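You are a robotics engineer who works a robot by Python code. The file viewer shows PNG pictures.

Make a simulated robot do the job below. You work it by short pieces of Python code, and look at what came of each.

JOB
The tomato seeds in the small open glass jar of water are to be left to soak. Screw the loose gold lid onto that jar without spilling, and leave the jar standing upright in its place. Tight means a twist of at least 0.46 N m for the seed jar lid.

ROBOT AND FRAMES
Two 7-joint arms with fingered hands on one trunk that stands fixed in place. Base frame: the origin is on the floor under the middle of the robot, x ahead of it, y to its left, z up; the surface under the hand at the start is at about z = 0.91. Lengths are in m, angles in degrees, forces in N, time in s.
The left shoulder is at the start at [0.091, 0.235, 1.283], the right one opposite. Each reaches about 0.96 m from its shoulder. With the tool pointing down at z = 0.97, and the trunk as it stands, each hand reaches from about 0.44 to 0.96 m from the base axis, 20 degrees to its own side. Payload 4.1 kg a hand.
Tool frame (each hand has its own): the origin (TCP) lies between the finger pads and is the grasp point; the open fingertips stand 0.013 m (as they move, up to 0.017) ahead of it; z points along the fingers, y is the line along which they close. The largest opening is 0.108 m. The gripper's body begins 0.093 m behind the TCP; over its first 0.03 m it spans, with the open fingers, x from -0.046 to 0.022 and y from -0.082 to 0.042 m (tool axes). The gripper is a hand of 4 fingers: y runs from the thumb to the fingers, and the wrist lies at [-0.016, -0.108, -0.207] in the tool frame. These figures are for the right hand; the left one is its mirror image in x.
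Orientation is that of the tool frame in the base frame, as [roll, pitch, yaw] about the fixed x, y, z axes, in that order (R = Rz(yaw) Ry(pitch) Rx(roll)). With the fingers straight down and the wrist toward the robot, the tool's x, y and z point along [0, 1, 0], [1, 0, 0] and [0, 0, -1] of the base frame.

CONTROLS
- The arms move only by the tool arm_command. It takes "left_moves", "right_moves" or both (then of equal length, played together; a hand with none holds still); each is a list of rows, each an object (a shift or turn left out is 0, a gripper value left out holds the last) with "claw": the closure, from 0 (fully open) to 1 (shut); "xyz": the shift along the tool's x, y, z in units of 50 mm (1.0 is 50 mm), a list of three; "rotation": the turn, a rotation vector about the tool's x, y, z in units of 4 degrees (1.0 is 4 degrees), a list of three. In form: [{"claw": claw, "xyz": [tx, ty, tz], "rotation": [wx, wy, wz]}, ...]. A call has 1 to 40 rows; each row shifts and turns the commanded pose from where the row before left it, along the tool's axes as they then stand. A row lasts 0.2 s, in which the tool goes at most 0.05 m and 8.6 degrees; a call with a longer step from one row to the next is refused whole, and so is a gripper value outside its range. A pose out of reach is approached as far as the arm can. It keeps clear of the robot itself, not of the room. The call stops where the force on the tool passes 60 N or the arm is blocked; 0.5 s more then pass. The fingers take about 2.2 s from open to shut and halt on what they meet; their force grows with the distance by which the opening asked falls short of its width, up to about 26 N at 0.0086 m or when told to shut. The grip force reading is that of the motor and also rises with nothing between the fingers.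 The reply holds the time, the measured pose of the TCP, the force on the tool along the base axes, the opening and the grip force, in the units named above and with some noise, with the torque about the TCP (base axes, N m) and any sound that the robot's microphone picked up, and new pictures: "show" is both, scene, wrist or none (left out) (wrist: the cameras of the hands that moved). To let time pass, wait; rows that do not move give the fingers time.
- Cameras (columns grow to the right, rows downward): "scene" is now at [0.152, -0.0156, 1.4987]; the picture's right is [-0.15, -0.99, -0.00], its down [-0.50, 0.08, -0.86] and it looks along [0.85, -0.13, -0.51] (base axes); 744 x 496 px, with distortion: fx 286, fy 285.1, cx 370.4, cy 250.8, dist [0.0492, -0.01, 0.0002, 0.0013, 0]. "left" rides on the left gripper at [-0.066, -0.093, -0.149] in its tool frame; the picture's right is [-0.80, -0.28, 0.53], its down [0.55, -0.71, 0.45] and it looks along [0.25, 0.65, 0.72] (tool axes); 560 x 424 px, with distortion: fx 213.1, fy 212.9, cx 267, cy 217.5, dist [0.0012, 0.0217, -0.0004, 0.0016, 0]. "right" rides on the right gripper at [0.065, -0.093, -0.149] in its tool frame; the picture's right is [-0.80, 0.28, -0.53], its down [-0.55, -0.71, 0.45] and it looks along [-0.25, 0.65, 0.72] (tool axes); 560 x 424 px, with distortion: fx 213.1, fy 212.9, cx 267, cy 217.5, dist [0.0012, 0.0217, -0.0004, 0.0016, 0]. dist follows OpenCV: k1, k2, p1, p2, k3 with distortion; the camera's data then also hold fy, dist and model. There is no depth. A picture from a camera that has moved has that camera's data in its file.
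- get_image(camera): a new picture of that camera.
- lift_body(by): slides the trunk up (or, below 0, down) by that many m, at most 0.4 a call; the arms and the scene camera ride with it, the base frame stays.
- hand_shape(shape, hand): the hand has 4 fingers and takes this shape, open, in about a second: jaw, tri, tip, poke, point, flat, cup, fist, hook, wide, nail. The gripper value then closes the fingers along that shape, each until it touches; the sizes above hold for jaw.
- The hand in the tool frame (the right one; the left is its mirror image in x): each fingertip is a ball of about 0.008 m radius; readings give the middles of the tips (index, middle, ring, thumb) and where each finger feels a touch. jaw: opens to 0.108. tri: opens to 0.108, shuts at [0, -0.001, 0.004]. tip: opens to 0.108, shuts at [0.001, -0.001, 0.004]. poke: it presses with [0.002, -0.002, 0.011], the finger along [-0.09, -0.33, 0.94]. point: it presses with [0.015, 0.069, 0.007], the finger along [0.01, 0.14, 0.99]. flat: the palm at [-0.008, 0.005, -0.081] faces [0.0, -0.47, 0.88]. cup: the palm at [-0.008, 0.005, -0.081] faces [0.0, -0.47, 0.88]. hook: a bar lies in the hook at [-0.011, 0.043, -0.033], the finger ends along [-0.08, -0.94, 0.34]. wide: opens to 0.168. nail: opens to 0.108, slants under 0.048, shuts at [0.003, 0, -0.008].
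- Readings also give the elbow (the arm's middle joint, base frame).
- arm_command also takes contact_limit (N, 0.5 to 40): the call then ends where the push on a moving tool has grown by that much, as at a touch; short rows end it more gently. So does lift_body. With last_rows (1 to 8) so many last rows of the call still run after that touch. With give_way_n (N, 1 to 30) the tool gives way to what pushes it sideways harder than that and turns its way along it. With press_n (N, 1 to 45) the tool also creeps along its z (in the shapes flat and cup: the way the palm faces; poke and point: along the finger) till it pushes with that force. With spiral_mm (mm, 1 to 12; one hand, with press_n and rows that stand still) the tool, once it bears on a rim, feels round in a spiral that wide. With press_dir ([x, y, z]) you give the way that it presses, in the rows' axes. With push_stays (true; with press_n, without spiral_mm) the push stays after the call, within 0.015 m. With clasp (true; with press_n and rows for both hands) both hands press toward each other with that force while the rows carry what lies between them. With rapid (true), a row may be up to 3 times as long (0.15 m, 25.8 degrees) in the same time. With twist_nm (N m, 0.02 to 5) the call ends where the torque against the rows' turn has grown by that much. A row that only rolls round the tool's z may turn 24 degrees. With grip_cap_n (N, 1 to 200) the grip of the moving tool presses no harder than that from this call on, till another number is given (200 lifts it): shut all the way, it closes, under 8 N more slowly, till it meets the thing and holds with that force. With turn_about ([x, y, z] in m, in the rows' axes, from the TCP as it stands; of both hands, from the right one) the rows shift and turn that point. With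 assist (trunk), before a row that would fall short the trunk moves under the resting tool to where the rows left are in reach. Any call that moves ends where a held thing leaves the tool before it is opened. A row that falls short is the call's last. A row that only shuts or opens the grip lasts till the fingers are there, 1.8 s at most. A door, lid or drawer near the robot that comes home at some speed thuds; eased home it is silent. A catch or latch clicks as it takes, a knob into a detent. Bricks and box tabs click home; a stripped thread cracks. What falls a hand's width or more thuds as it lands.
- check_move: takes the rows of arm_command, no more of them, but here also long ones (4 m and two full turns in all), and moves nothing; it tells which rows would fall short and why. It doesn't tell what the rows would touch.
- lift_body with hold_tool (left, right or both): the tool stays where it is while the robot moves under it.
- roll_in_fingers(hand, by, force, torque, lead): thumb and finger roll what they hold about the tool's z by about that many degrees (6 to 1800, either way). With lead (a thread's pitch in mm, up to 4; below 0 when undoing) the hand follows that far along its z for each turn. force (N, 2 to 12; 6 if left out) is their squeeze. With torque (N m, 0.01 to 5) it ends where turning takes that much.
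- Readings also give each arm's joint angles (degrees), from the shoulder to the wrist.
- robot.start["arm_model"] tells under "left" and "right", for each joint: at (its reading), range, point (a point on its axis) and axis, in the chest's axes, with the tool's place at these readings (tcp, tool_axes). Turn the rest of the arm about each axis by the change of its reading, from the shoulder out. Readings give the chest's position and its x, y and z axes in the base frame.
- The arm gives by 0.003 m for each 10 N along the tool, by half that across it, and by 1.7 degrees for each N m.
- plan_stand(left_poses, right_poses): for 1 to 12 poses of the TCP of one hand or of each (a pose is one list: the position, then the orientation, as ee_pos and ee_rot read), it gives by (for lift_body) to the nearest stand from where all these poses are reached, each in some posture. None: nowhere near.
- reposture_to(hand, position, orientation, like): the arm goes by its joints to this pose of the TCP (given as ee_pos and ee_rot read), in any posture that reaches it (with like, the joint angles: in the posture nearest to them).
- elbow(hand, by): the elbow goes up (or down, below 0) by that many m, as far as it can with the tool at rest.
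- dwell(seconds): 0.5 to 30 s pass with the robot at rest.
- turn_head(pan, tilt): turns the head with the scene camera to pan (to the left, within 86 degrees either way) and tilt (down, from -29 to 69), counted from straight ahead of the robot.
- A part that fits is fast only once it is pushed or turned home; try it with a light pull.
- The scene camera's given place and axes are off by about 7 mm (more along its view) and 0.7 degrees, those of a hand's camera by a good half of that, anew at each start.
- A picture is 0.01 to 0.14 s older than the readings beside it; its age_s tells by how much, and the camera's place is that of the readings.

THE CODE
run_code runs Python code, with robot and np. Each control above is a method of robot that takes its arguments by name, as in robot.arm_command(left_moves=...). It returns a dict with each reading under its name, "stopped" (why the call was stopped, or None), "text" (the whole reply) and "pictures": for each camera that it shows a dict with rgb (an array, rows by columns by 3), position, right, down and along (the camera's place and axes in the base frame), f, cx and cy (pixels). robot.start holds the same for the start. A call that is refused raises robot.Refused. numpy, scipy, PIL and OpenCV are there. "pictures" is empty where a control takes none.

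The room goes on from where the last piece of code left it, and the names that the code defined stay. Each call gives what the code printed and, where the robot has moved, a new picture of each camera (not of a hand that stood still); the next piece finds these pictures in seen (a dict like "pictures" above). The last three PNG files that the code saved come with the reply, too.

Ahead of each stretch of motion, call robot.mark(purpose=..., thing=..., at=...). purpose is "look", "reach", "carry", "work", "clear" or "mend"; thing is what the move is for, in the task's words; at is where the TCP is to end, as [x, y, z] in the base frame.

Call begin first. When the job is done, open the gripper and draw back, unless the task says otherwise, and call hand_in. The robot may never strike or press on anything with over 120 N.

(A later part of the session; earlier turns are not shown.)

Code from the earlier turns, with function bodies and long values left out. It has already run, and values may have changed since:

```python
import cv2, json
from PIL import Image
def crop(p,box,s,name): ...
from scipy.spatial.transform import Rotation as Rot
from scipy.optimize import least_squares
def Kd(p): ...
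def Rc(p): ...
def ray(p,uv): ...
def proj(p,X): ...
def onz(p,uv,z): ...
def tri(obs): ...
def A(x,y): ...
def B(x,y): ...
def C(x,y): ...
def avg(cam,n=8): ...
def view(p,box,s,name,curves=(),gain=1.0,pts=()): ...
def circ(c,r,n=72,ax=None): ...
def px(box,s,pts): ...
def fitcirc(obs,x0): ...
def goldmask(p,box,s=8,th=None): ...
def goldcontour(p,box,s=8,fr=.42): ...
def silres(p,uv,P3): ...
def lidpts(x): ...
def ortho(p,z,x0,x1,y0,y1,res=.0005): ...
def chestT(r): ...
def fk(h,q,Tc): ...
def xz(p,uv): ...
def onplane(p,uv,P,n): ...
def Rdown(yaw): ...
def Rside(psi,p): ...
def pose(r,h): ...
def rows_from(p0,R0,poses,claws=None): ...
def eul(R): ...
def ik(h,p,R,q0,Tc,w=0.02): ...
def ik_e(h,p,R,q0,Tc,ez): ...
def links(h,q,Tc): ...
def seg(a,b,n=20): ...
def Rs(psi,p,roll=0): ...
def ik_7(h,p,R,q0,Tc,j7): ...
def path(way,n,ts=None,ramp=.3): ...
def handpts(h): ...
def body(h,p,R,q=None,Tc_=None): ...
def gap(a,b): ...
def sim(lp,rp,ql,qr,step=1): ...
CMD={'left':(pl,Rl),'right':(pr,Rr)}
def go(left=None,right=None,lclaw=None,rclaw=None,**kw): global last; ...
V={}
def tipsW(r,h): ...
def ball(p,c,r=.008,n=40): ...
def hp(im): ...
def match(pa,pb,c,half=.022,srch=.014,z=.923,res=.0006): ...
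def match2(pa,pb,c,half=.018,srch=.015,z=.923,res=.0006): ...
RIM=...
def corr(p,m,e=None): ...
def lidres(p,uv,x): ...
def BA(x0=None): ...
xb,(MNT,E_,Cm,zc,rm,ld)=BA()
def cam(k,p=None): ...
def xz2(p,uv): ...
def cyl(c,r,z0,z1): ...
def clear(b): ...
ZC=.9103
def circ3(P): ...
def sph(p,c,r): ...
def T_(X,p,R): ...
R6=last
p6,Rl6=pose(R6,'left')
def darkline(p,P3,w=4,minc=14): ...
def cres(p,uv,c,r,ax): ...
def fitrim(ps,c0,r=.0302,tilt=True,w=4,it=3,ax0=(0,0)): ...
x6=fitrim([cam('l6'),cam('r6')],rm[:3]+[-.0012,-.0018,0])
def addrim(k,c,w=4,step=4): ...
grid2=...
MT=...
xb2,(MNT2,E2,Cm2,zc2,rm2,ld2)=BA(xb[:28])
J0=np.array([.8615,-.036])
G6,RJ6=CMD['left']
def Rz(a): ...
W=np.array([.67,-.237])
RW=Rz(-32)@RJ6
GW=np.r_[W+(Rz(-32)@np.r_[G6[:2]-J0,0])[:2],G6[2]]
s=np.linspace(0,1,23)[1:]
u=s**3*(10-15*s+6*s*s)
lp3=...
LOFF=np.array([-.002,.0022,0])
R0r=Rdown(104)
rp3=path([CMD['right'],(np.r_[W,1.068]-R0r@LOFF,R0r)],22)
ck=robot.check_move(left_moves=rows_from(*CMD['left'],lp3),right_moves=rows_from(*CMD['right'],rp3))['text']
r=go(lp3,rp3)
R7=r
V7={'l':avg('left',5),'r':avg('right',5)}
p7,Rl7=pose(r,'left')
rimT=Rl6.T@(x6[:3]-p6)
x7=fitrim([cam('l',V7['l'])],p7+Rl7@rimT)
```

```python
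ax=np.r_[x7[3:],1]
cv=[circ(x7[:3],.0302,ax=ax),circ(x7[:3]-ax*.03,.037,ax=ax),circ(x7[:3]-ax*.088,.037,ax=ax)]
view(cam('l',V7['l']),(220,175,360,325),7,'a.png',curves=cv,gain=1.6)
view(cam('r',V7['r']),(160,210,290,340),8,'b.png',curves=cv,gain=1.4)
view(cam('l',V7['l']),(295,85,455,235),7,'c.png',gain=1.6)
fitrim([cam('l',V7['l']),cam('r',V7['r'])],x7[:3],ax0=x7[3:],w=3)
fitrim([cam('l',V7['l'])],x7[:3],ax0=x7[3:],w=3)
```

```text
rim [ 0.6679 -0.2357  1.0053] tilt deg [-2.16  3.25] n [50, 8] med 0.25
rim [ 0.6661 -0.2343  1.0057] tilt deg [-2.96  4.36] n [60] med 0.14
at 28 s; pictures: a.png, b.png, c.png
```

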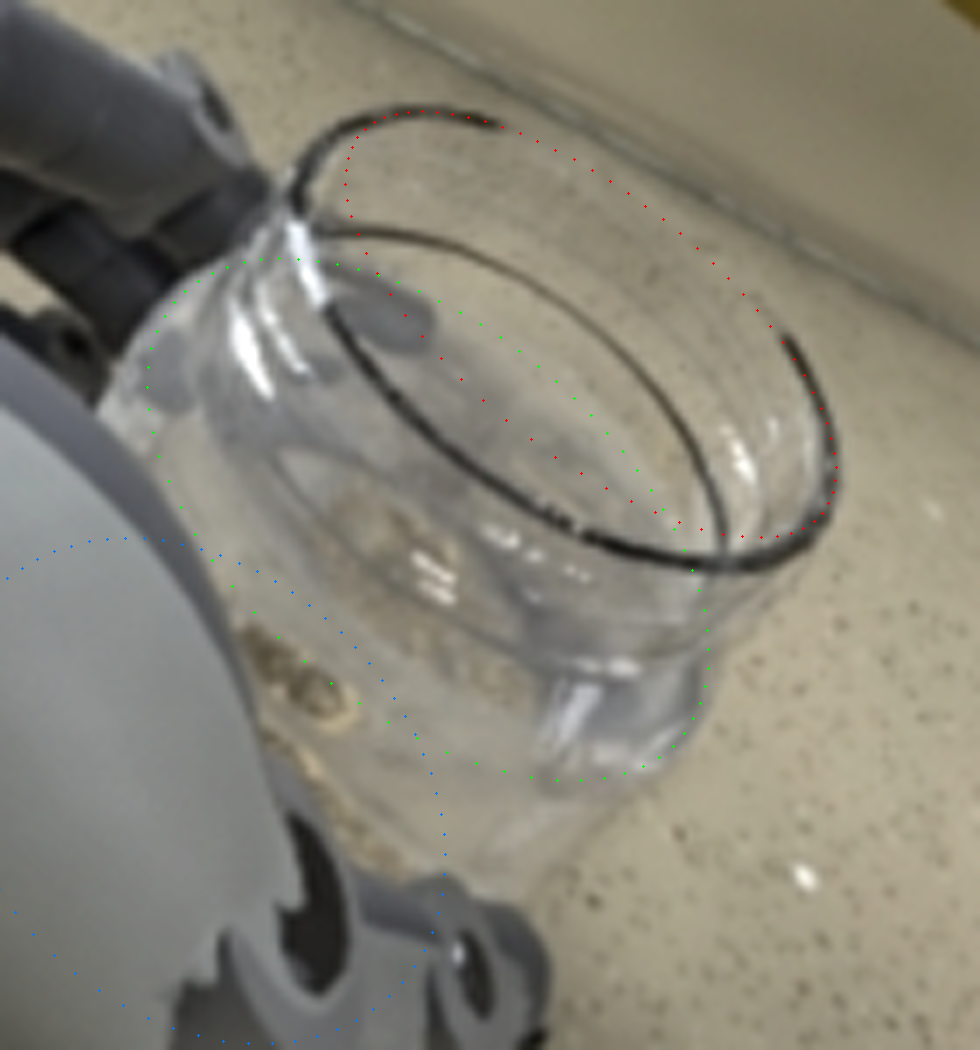

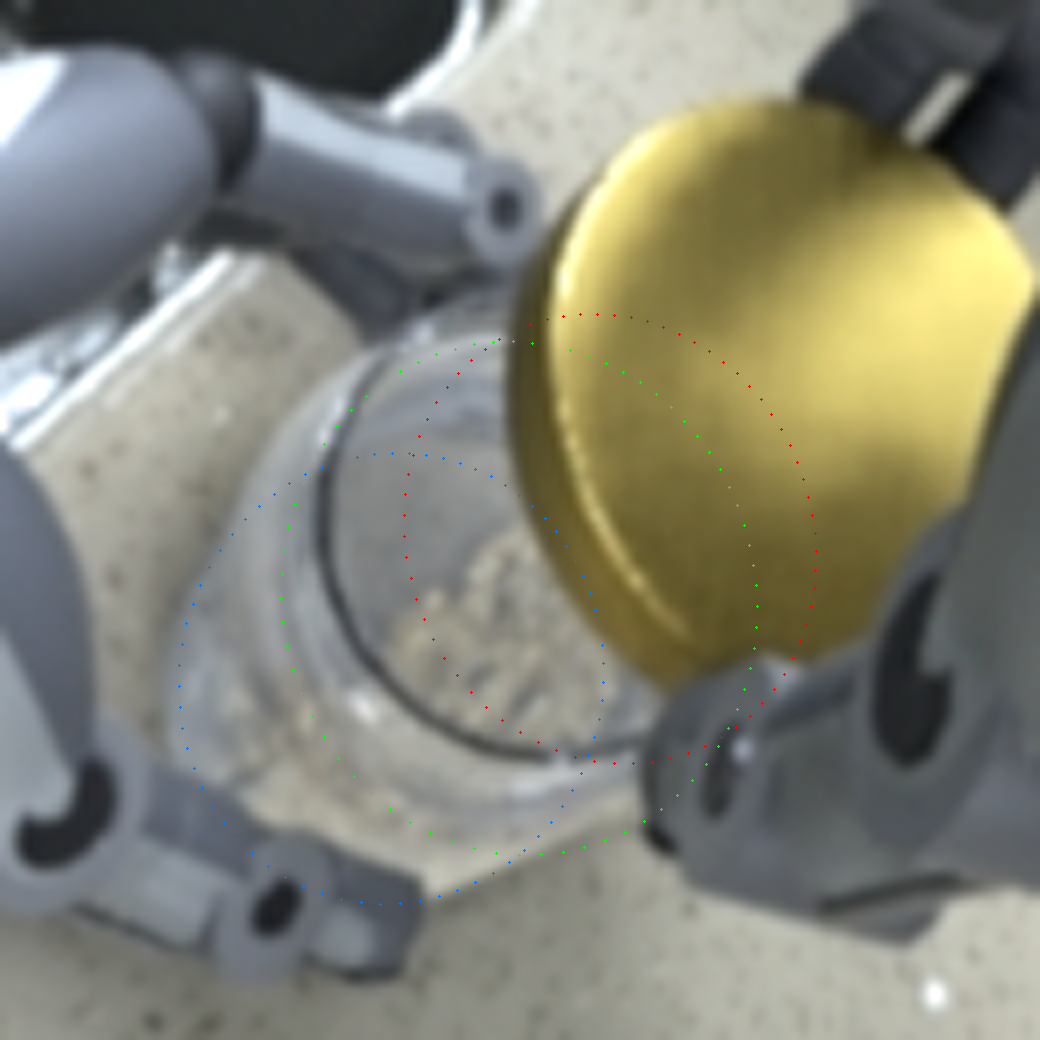

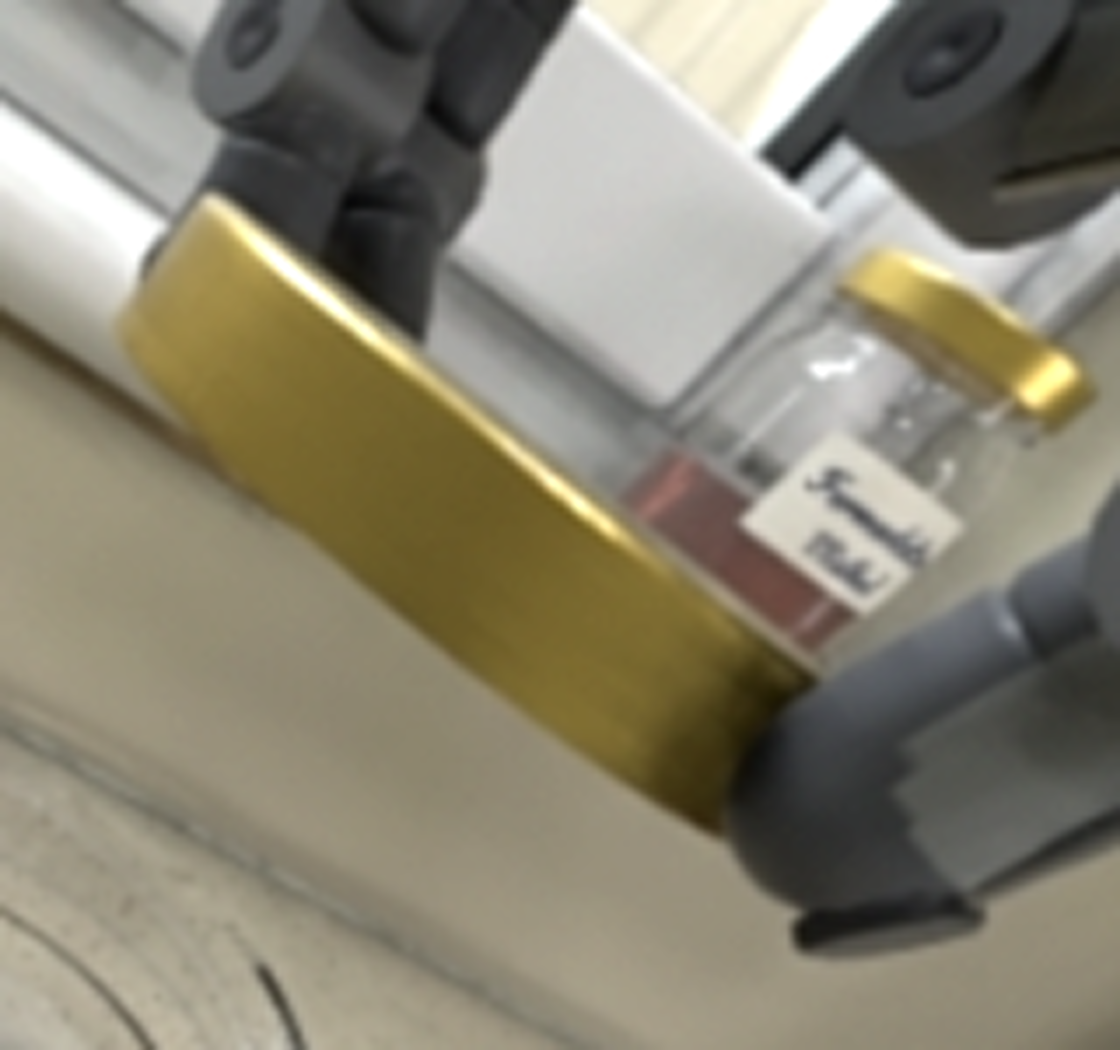

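```python
cl,cr=cam('l',V7['l']),cam('r',V7['r'])
ul=px((220,175),7,[(298,195),(320,145),(380,113),(440,112),(495,125),(790,342),(825,420),(833,490),(800,550),(740,566),(660,558),(590,540),(480,475),(400,400),(335,315)])
ur=px((160,210),8,[(378,360),(340,425),(323,520),(338,615),(400,698),(480,745),(545,757),(630,743)])
def fitpts(ob,x0,r=.0302):
    def f(x):
        ax=np.r_[x[3:],1];ax/=np.linalg.norm(ax);return np.concatenate([cres(p,uv,x[:3],r,ax) for p,uv in ob])
    s=least_squares(f,x0,x_scale=[.001]*3+[.01]*2);print(s.x[:3],np.degrees(np.arctan(s.x[3:])),np.std(s.fun));return s.x
x7=fitpts([(cl,ul),(cr,ur)],x7);fitpts([(cl,ul)],x7)
x7=fitrim([cl,cr],x7[:3],ax0=x7[3:],w=2)
ax=np.r_[x7[3:],1];ax/=np.linalg.norm(ax)
print('axis in left tool',Rl7.T@ax,'was',Rl6.T@[0,0,1],'base centre',x7[:3]-ax*.092,'lowest',circ(x7[:3]-ax*.092,.034,ax=ax)[:,2].min())
cv=[circ(x7[:3],.0302,ax=ax),circ(x7[:3]-ax*.03,.037,ax=ax),circ(x7[:3]-ax*.088,.037,ax=ax)]
view(cl,(220,175,360,325),7,'a.png',curves=cv,gain=1.6)
view(cr,(160,210,290,340),8,'b.png',curves=cv,gain=1.4)
V7['s']=avg('scene',5)
view(cam('s',V7['s']),(380,280,460,370),11,'c.png',gain=1.4)
```

```text
[ 0.6633 -0.231   1.0072] [-1.6297  5.3066] 1.19323204938118
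[ 0.6639 -0.2323  1.0067] [-2.3713  5.0102] 0.2400282704760304
rim [ 0.6638 -0.232   1.0066] tilt deg [-1.99  5.36] n [87, 30] med 0.25
axis in left tool [-0.8772 -0.0028 -0.4802] was [-0.9178  0.0035 -0.3971] base centre [ 0.6669 -0.2406  0.9151] lowest 0.9117159071225744
at 31 s; pictures: a.png, b.png, c.png
```

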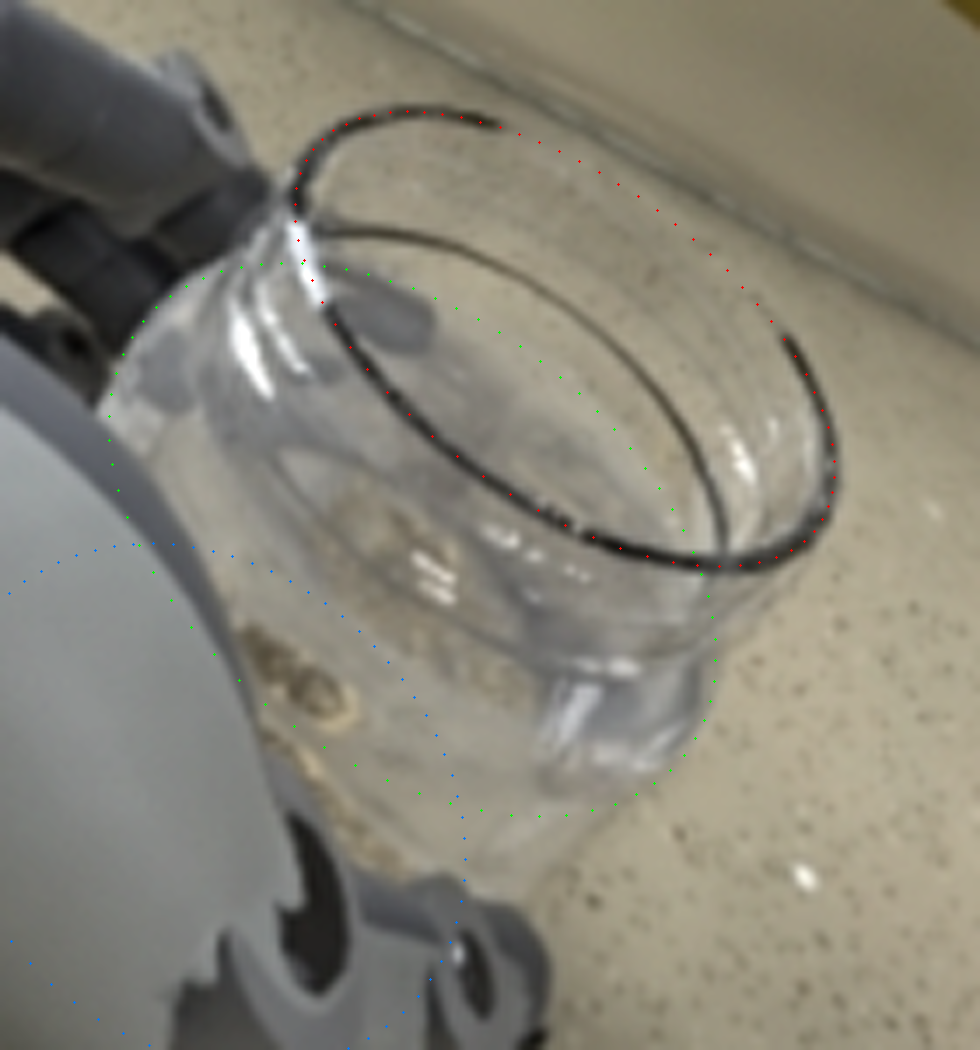

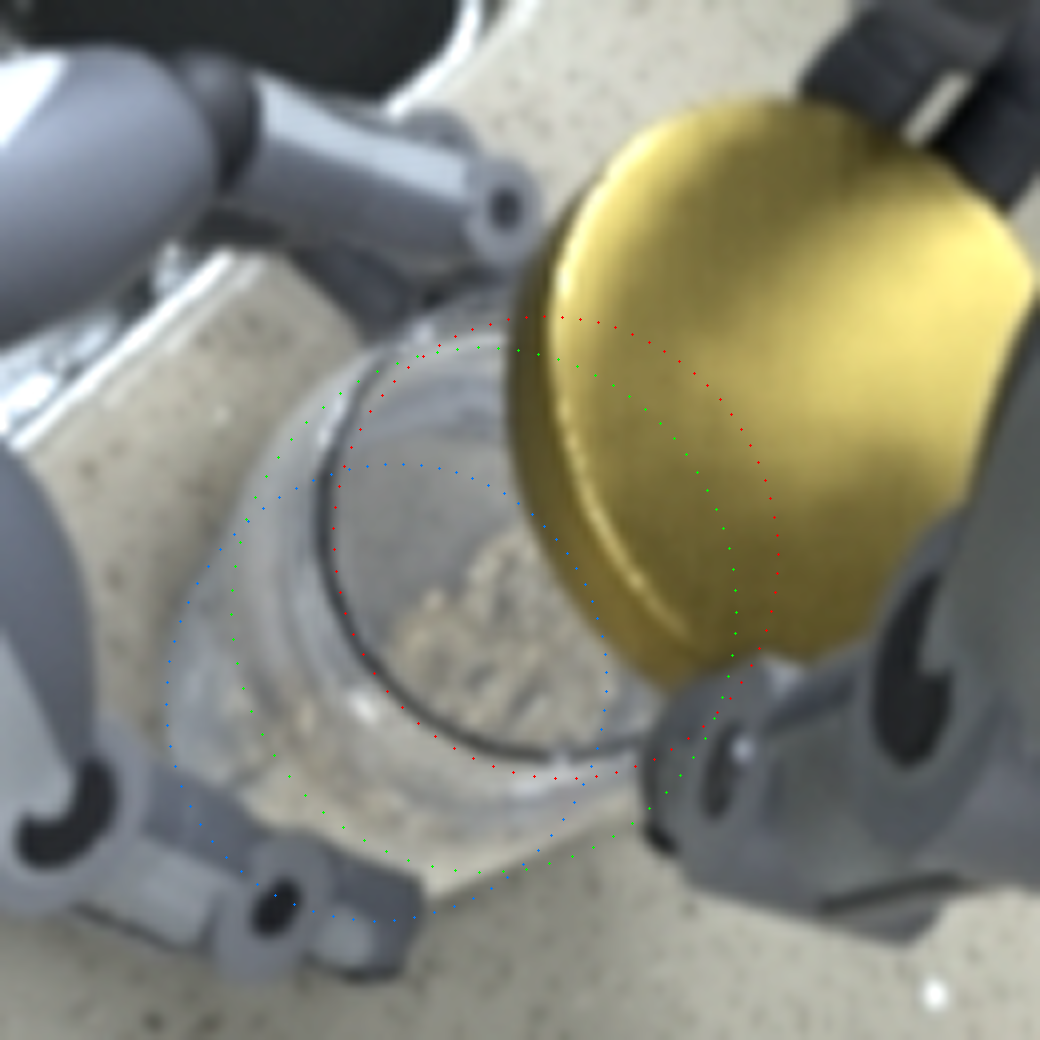

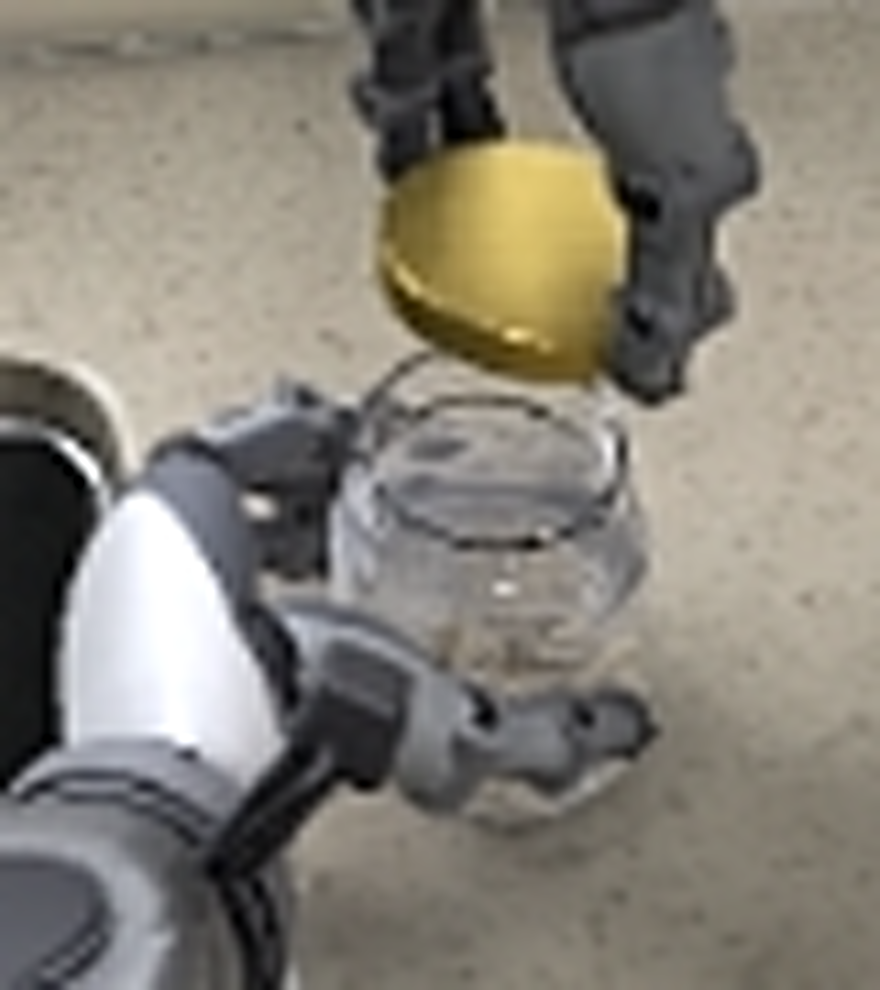

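```python
V8={'l':avg('left',3),'r':avg('right',3)}
cl,cr=cam('l',V8['l']),cam('r',V8['r'])
x8=fitrim([cl],x7[:3],ax0=x7[3:],w=3)
pr7,Rr7=pose(R7,'right')
ull=px((295,85),7,[(212,193),(160,260),(118,325),(150,385),(220,465),(310,540),(440,650),(560,740),(680,818),(300,255),(430,350),(600,495),(780,645)])
ulr=px((160,210),8,[(800,100),(730,98),(660,118),(600,175),(545,240),(512,330),(508,430),(535,540),(590,630),(660,690),(900,145),(1000,212),(1032,270)])
def lid3(x,r=.034,h=.013):
    ax=np.r_[x[3:5],1];ax/=np.linalg.norm(ax);c=x[:3]
    return np.r_[circ(c,r-.0015,ax=ax),circ(c-ax*.0015,r-.0003,ax=ax),circ(c-ax*h,r,ax=ax)]
def hullres(p,uv,P3):
    h=proj(p,P3);h=h[cv2.convexHull(h.astype(np.float32),returnPoints=False)[:,0]]
    e=np.roll(h,-1,0)-h;n=np.c_[e[:,1],-e[:,0]];n/=np.linalg.norm(n,axis=1)[:,None]+1e-12
    n*=np.sign(((h-h.mean(0))*n).sum(1))[:,None]
    return ((uv[:,None]-h[None])*n[None]).sum(2).max(1)
cs=cam('s',V7['s'])
s=least_squares(lambda x:np.r_[hullres(cam('l',V7['l']),ull,lid3(x,x[5],x[6])),hullres(cam('r',V7['r']),ulr,lid3(x,x[5],x[6]))],np.r_[pr7+Rr7@[-.002,.002,0],0,0,.034,.013],x_scale=[.001]*3+[.01]*2+[.001]*2)
print(s.x,np.std(s.fun),'tilt',np.degrees(s.x[3:5]),'in tool',T_(s.x[:3],pr7,Rr7),np.degrees(Rr7.T@np.r_[s.x[3:5],1])[:2])
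xl=s.x
view(cl,(295,85,455,235),7,'a.png',gain=1.4,curves=[lid3(xl,xl[5],xl[6])])
Image.fromarray(np.hstack([view(p,(210,190,310,330),5,None,gain=1.3) for p in (VX['r3'],VX['r4'],V8['r'])])).save('b.png')
view(cr,(160,210,290,340),8,'c.png',gain=1.4,curves=[lid3(xl,xl[5],xl[6])])
```

```text
rim [ 0.6648 -0.2326  1.0061] tilt deg [-2.49  5.44] n [87] med 0.24
[ 0.6691 -0.2369  1.0648 -0.019  -0.0212  0.0353  0.0102] 1.2407678991423199 tilt [-1.0876 -1.2161] in tool [-0.0024  0.0011  0.0031] [-0.9263 -1.4431]
at 33 s; pictures: a.png, b.png, c.png
```

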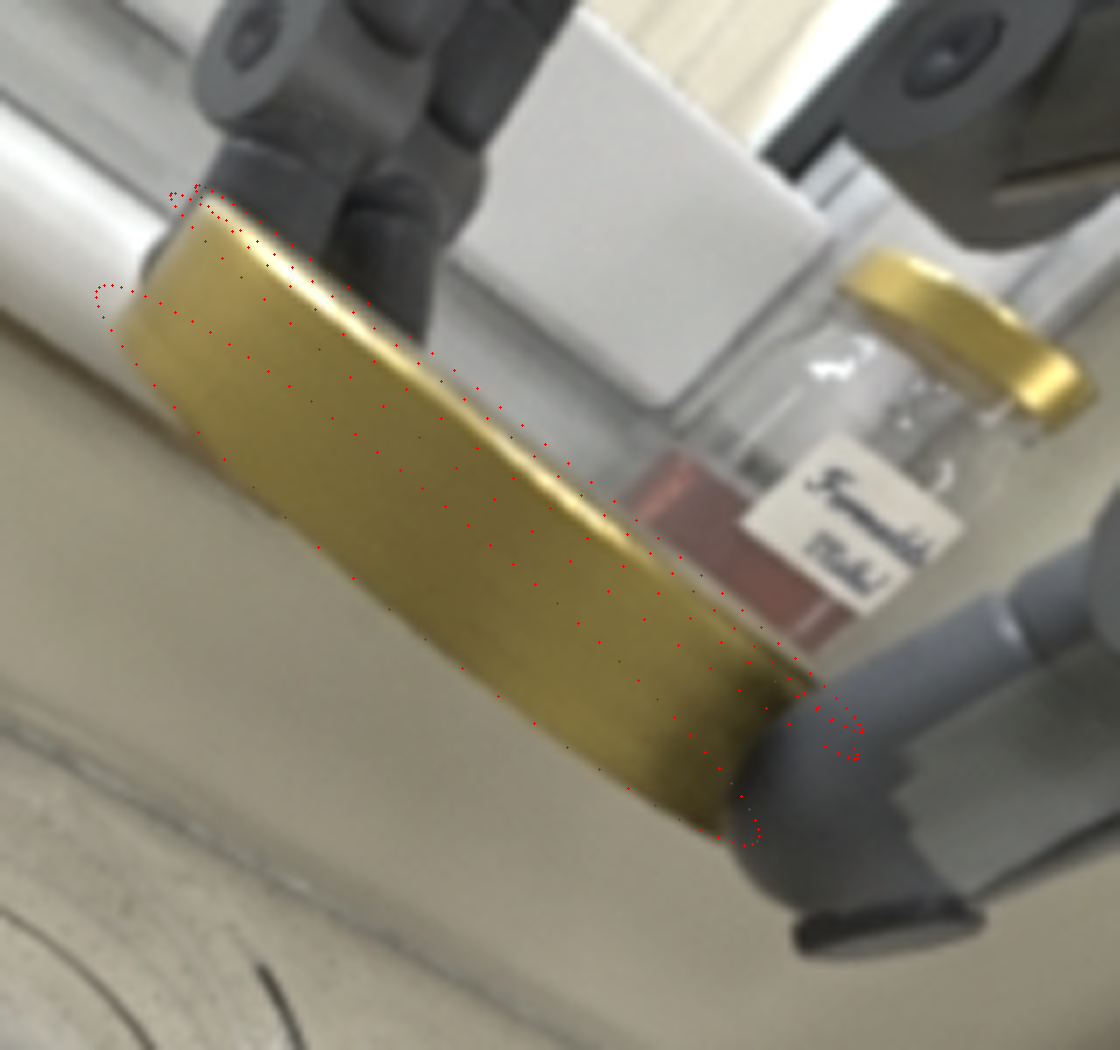

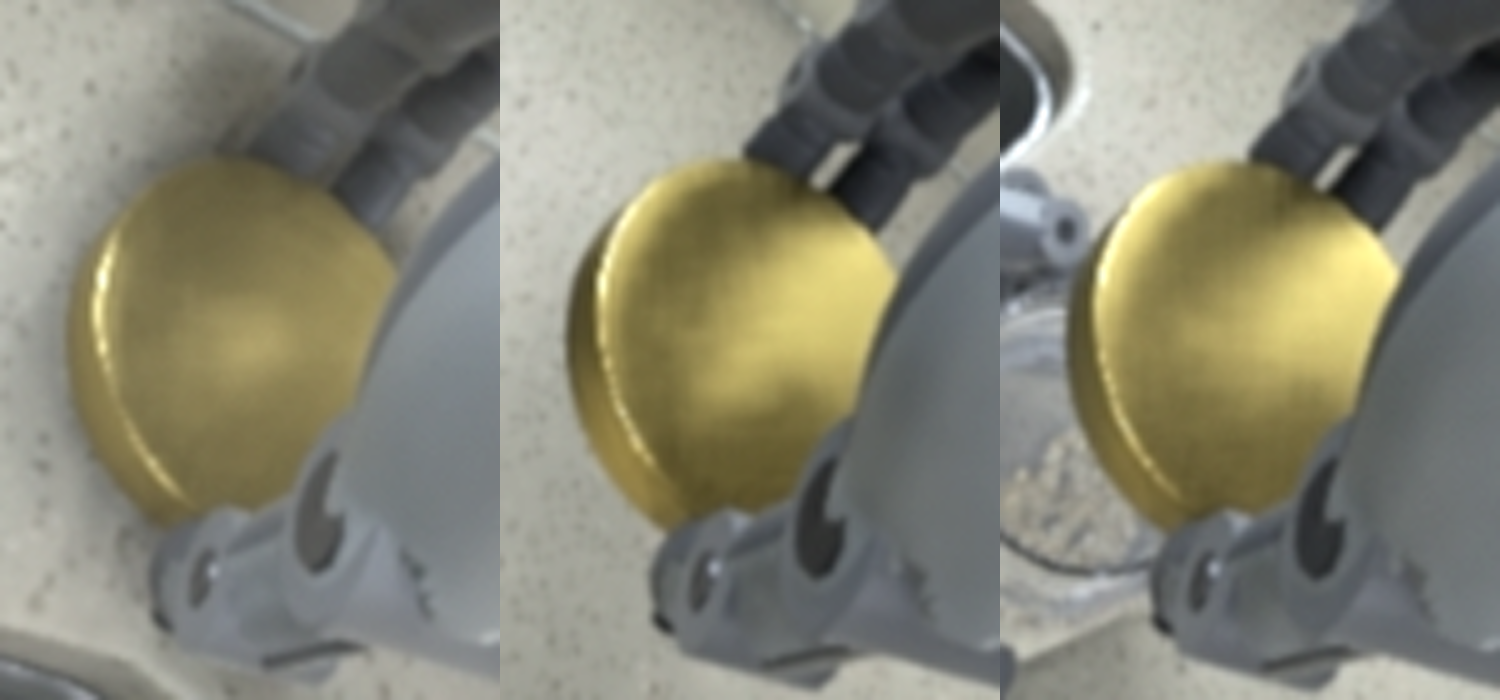

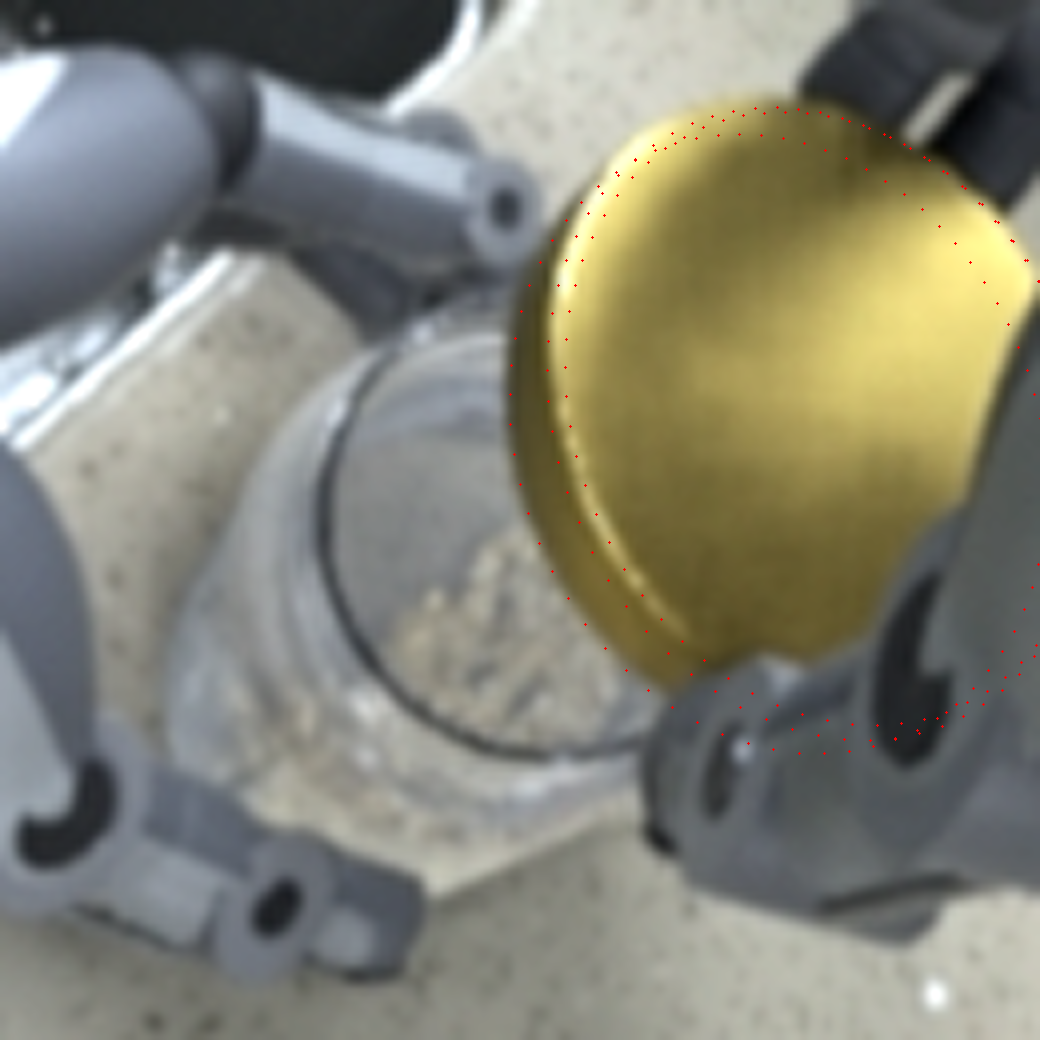

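```python
CMD['left']=pose(R7,'left');p7,Rl7=CMD['left']
ax=np.r_[-.0395,.094,1];ax/=np.linalg.norm(ax)
rv=np.cross(ax,[0,0,1]);rv=rv/np.linalg.norm(rv)*np.arccos(ax[2])
Bc=x7[:3]-ax*.092
lp=[]
for a,d in [(.15,.0002),(.5,.0008),(.85,.0014),(1,.002),(1,.003),(1,.004),(1,.005),(1,.006),(1,.007),(1,.008),(1,.009)]:
    Q=Rot.from_rotvec(rv*a).as_matrix();lp.append((Bc+Q@(p7-Bc)-[0,0,d],Q@Rl7))
robot.mark(purpose='carry',thing='small open glass jar',at=lp[6][0].tolist())
r=go(left=lp,contact_limit=3.5);R9=r
print(lp[3][0],lp[-1][0])
V9={'l':avg('left',3),'r':avg('right',3)}
cl,cr=cam('l',V9['l']),cam('r',V9['r'])
p9,Rl9=pose(r,'left')
a9=Rl9@Rl7.T@ax
x9=fitrim([cl],p9+Rl9@Rl7.T@(x7[:3]-p7),ax0=a9[:2],w=4)
view(cl,(220,175,360,325),7,'a.png',curves=[circ(x9[:3],.0302,ax=np.r_[x9[3:],1])],gain=1.6)
```

```text
t: 35.9
left_ee_pos: [0.6701, -0.2436, 0.9503]
left_ee_rot: [-179.2, 61.1, 108.8]
left_contact_force: [0.0, 0.2, -1.7]
left_moment: [-0.02, 0.04, 0.02]
left_opening: 0.0593
left_finger_force: 26.2
left_shape: jaw
left_fingertips: [[-0.009, 0.0396, 0.0036], [0.0099, 0.042, 0.0045], [0.0265, 0.042, 0.0005], [0.0046, -0.0409, 0.0034]]
left_touch: [[-0.0081, 0.035, 0.0032], [0.0089, 0.037, 0.0052], [0.0271, 0.0362, 0.001], [0.0041, -0.0364, 0.0024]]
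left_joint angles: [42.1, 2.8, -65.0, 72.4, -20.6, -41.4, 140.6]
left_elbow: [0.3402, 0.1985, 1.031]
right_ee_pos: [0.6671, -0.2348, 1.068]
right_ee_rot: [-179.9, 0.1, 103.6]
right_contact_force: [-0.3, 0.3, 0.6]
right_moment: [-0.02, 0.0, -0.02]
right_opening: 0.063
right_finger_force: 15.7
right_shape: tri
right_fingertips: [[0.0077, 0.0402, 0.0037], [-0.009, 0.0408, 0.0023], [-0.0284, -0.005, -0.0709], [-0.0042, -0.0391, 0.0029]]
right_touch: [[0.0079, 0.0364, 0.0042], [-0.0078, 0.0362, 0.0036], -, [-0.0034, -0.0326, 0.0033]]
right_joint angles: [53.2, 60.3, -42.0, 97.6, -119.6, 68.4, -149.7]
right_elbow: [0.3338, -0.5184, 1.2414]
left joints allow a turn about the tool's z of: [20.0, -80.0]
trunk travel left (down, up): [-0.817, 0.123]
chest position: [0.0052, -0.003, 1.3116]
chest axes: [[1.0, 0.0, -0.0044], [0.0, 1.0, 0.0018], [0.0044, -0.0018, 1.0]]
head pan, tilt: [-8.6, 30.4]
stopped in row 10 (left hand): the force on the tool changed by as much as was asked; the commanded pose now lies on the row's line, as far along as the tool got
[ 0.6712 -0.2435  0.9543] [ 0.6712 -0.2435  0.9473]
rim [ 0.6683 -0.2405  1.0026] tilt deg [ 0.   -0.28] n [86] med 0.02
at 36 s; pictures: scene, left, a.png
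```

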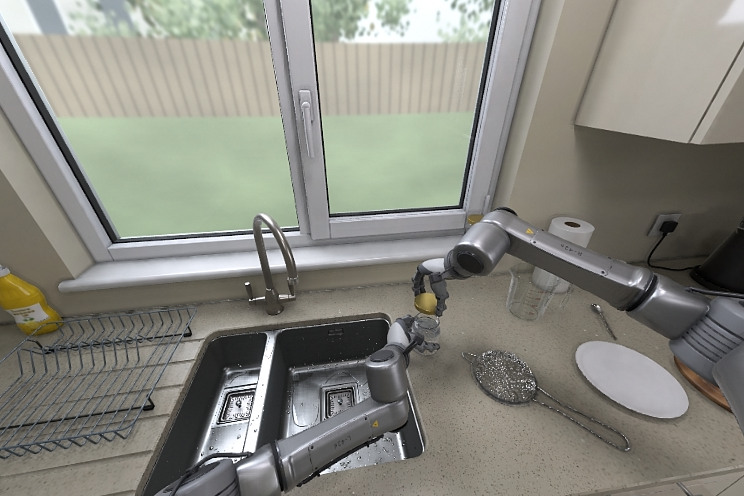

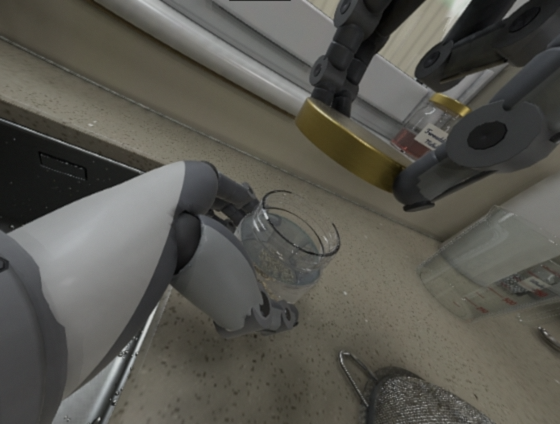

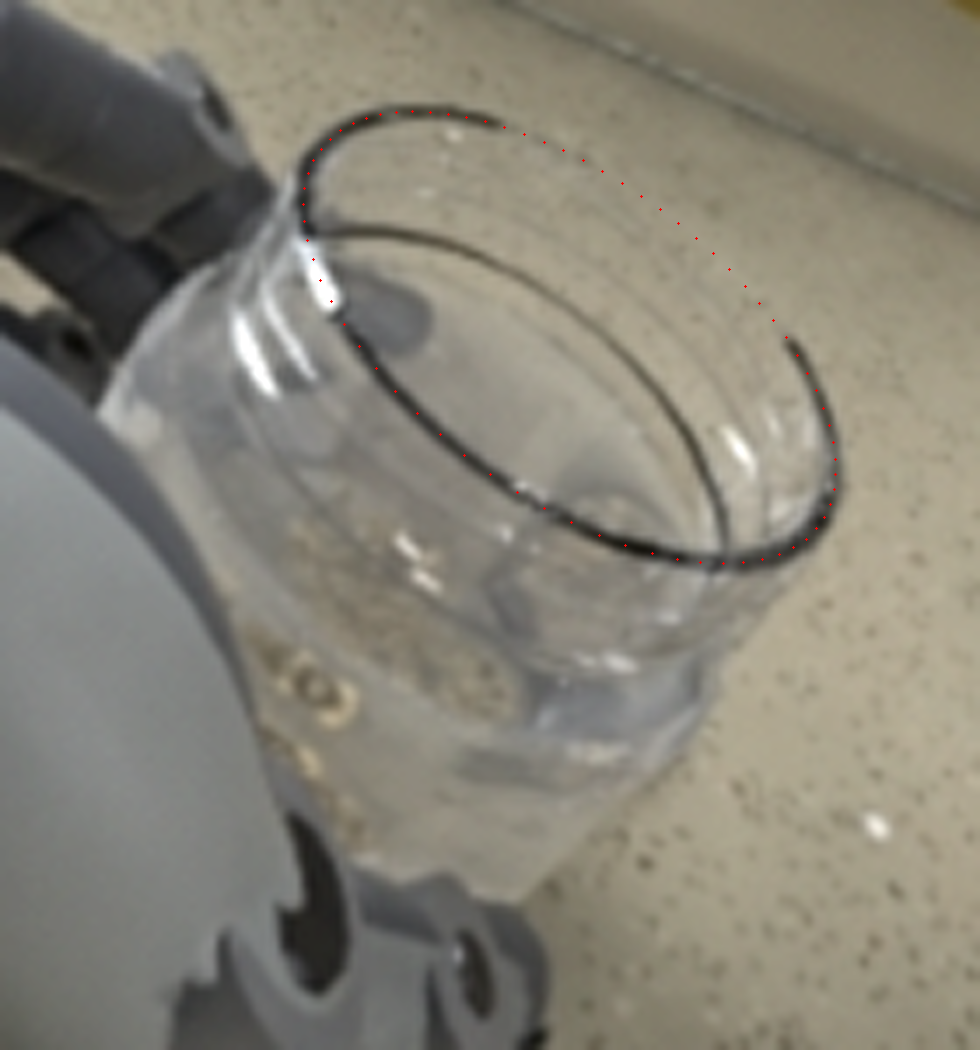

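```python
CMD['left']=pose(R9,'left')
Wc=x9[:2].copy()
RH=Rside(-72,22);zh2=np.array([np.cos(np.radians(-72)),np.sin(np.radians(-72)),0])
GH=np.r_[Wc,.9468]-zh2*.0015-RH[:,1]*.001
lp=[CMD['left']]+path([CMD['left'],(GH,RH)],4)+[(GH,RH)]*2
robot.mark(purpose='mend',thing='small open glass jar',at=GH.tolist())
r=go(left=lp,lclaw=[.17,.17,.17,.17,.17,1,1]);R10=r
V10={'l':avg('left',4),'r':avg('right',4)}
cl,cr=cam('l',V10['l']),cam('r',V10['r'])
x10=fitrim([cl],x9[:3],w=4);x10r=fitrim([cr],x9[:3],w=4,tilt=False)
cv=[circ(x10[:3],.0302,ax=np.r_[x10[3:],1]),circ([*x10[:2],.998],.05)]
view(cl,(170,150,370,335),5,'a.png',curves=cv,gain=1.6)
view(cr,(130,200,290,350),7,'b.png',curves=cv,gain=1.4)
```

```text
t: 39.6
left_ee_pos: [0.6674, -0.2384, 0.9457]
left_ee_rot: [179.8, 67.9, 107.9]
left_contact_force: [0.3, 0.7, 0.3]
left_mean force: [0.41, 0.05, -0.06]
left_moment: [0.0, 0.02, 0.03]
left_opening: 0.0662
left_finger_force: 25.8
left_shape: jaw
left_fingertips: [[-0.0093, 0.0419, 0.0048], [0.01, 0.0429, 0.0041], [0.027, 0.043, 0.0003], [0.0043, -0.04, 0.0034]]
left_touch: [[-0.0087, 0.0385, 0.0023], [0.0089, 0.0375, 0.0049], [0.0272, 0.0366, 0.0013], [0.0041, -0.0354, 0.0013]]
left_joint angles: [36.8, 1.3, -60.4, 68.9, -33.5, -32.4, 148.2]
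left_elbow: [0.3108, 0.1959, 1.0095]
right_ee_pos: [0.6671, -0.2348, 1.0682]
right_ee_rot: [-179.9, 0.1, 103.6]
right_contact_force: [-0.6, 0.8, -0.1]
right_mean force: [0.09, -0.03, -0.13]
right_moment: [0.0, 0.02, -0.02]
right_opening: 0.0631
right_finger_force: 15.9
right_shape: tri
right_fingertips: [[0.0087, 0.0402, 0.0037], [-0.009, 0.0408, 0.0023], [-0.0284, -0.005, -0.0709], [-0.0042, -0.0391, 0.0029]]
right_touch: [[0.0075, 0.0345, 0.0037], [-0.008, 0.0361, 0.0024], -, [-0.0034, -0.0327, 0.0034]]
right_joint angles: [53.2, 60.3, -42.0, 97.6, -119.6, 68.4, -149.7]
right_elbow: [0.3359, -0.5172, 1.2422]
left joints allow a turn about the tool's z of: [10.0, -120.0]
trunk travel left (down, up): [-0.817, 0.123]
chest position: [0.0051, -0.0029, 1.3116]
chest axes: [[1.0, 0.0, -0.0042], [0.0, 1.0, 0.0017], [0.0042, -0.0017, 1.0]]
head pan, tilt: [-8.6, 30.4]
rim [ 0.6682 -0.2399  1.0032] tilt deg [ 0.14 -0.2 ] n [72] med 0.2
rim [ 0.6694 -0.2389  0.9993] tilt deg [0. 0.] n [47] med 0.15
at 40 s; pictures: scene, left, a.png, b.png
```

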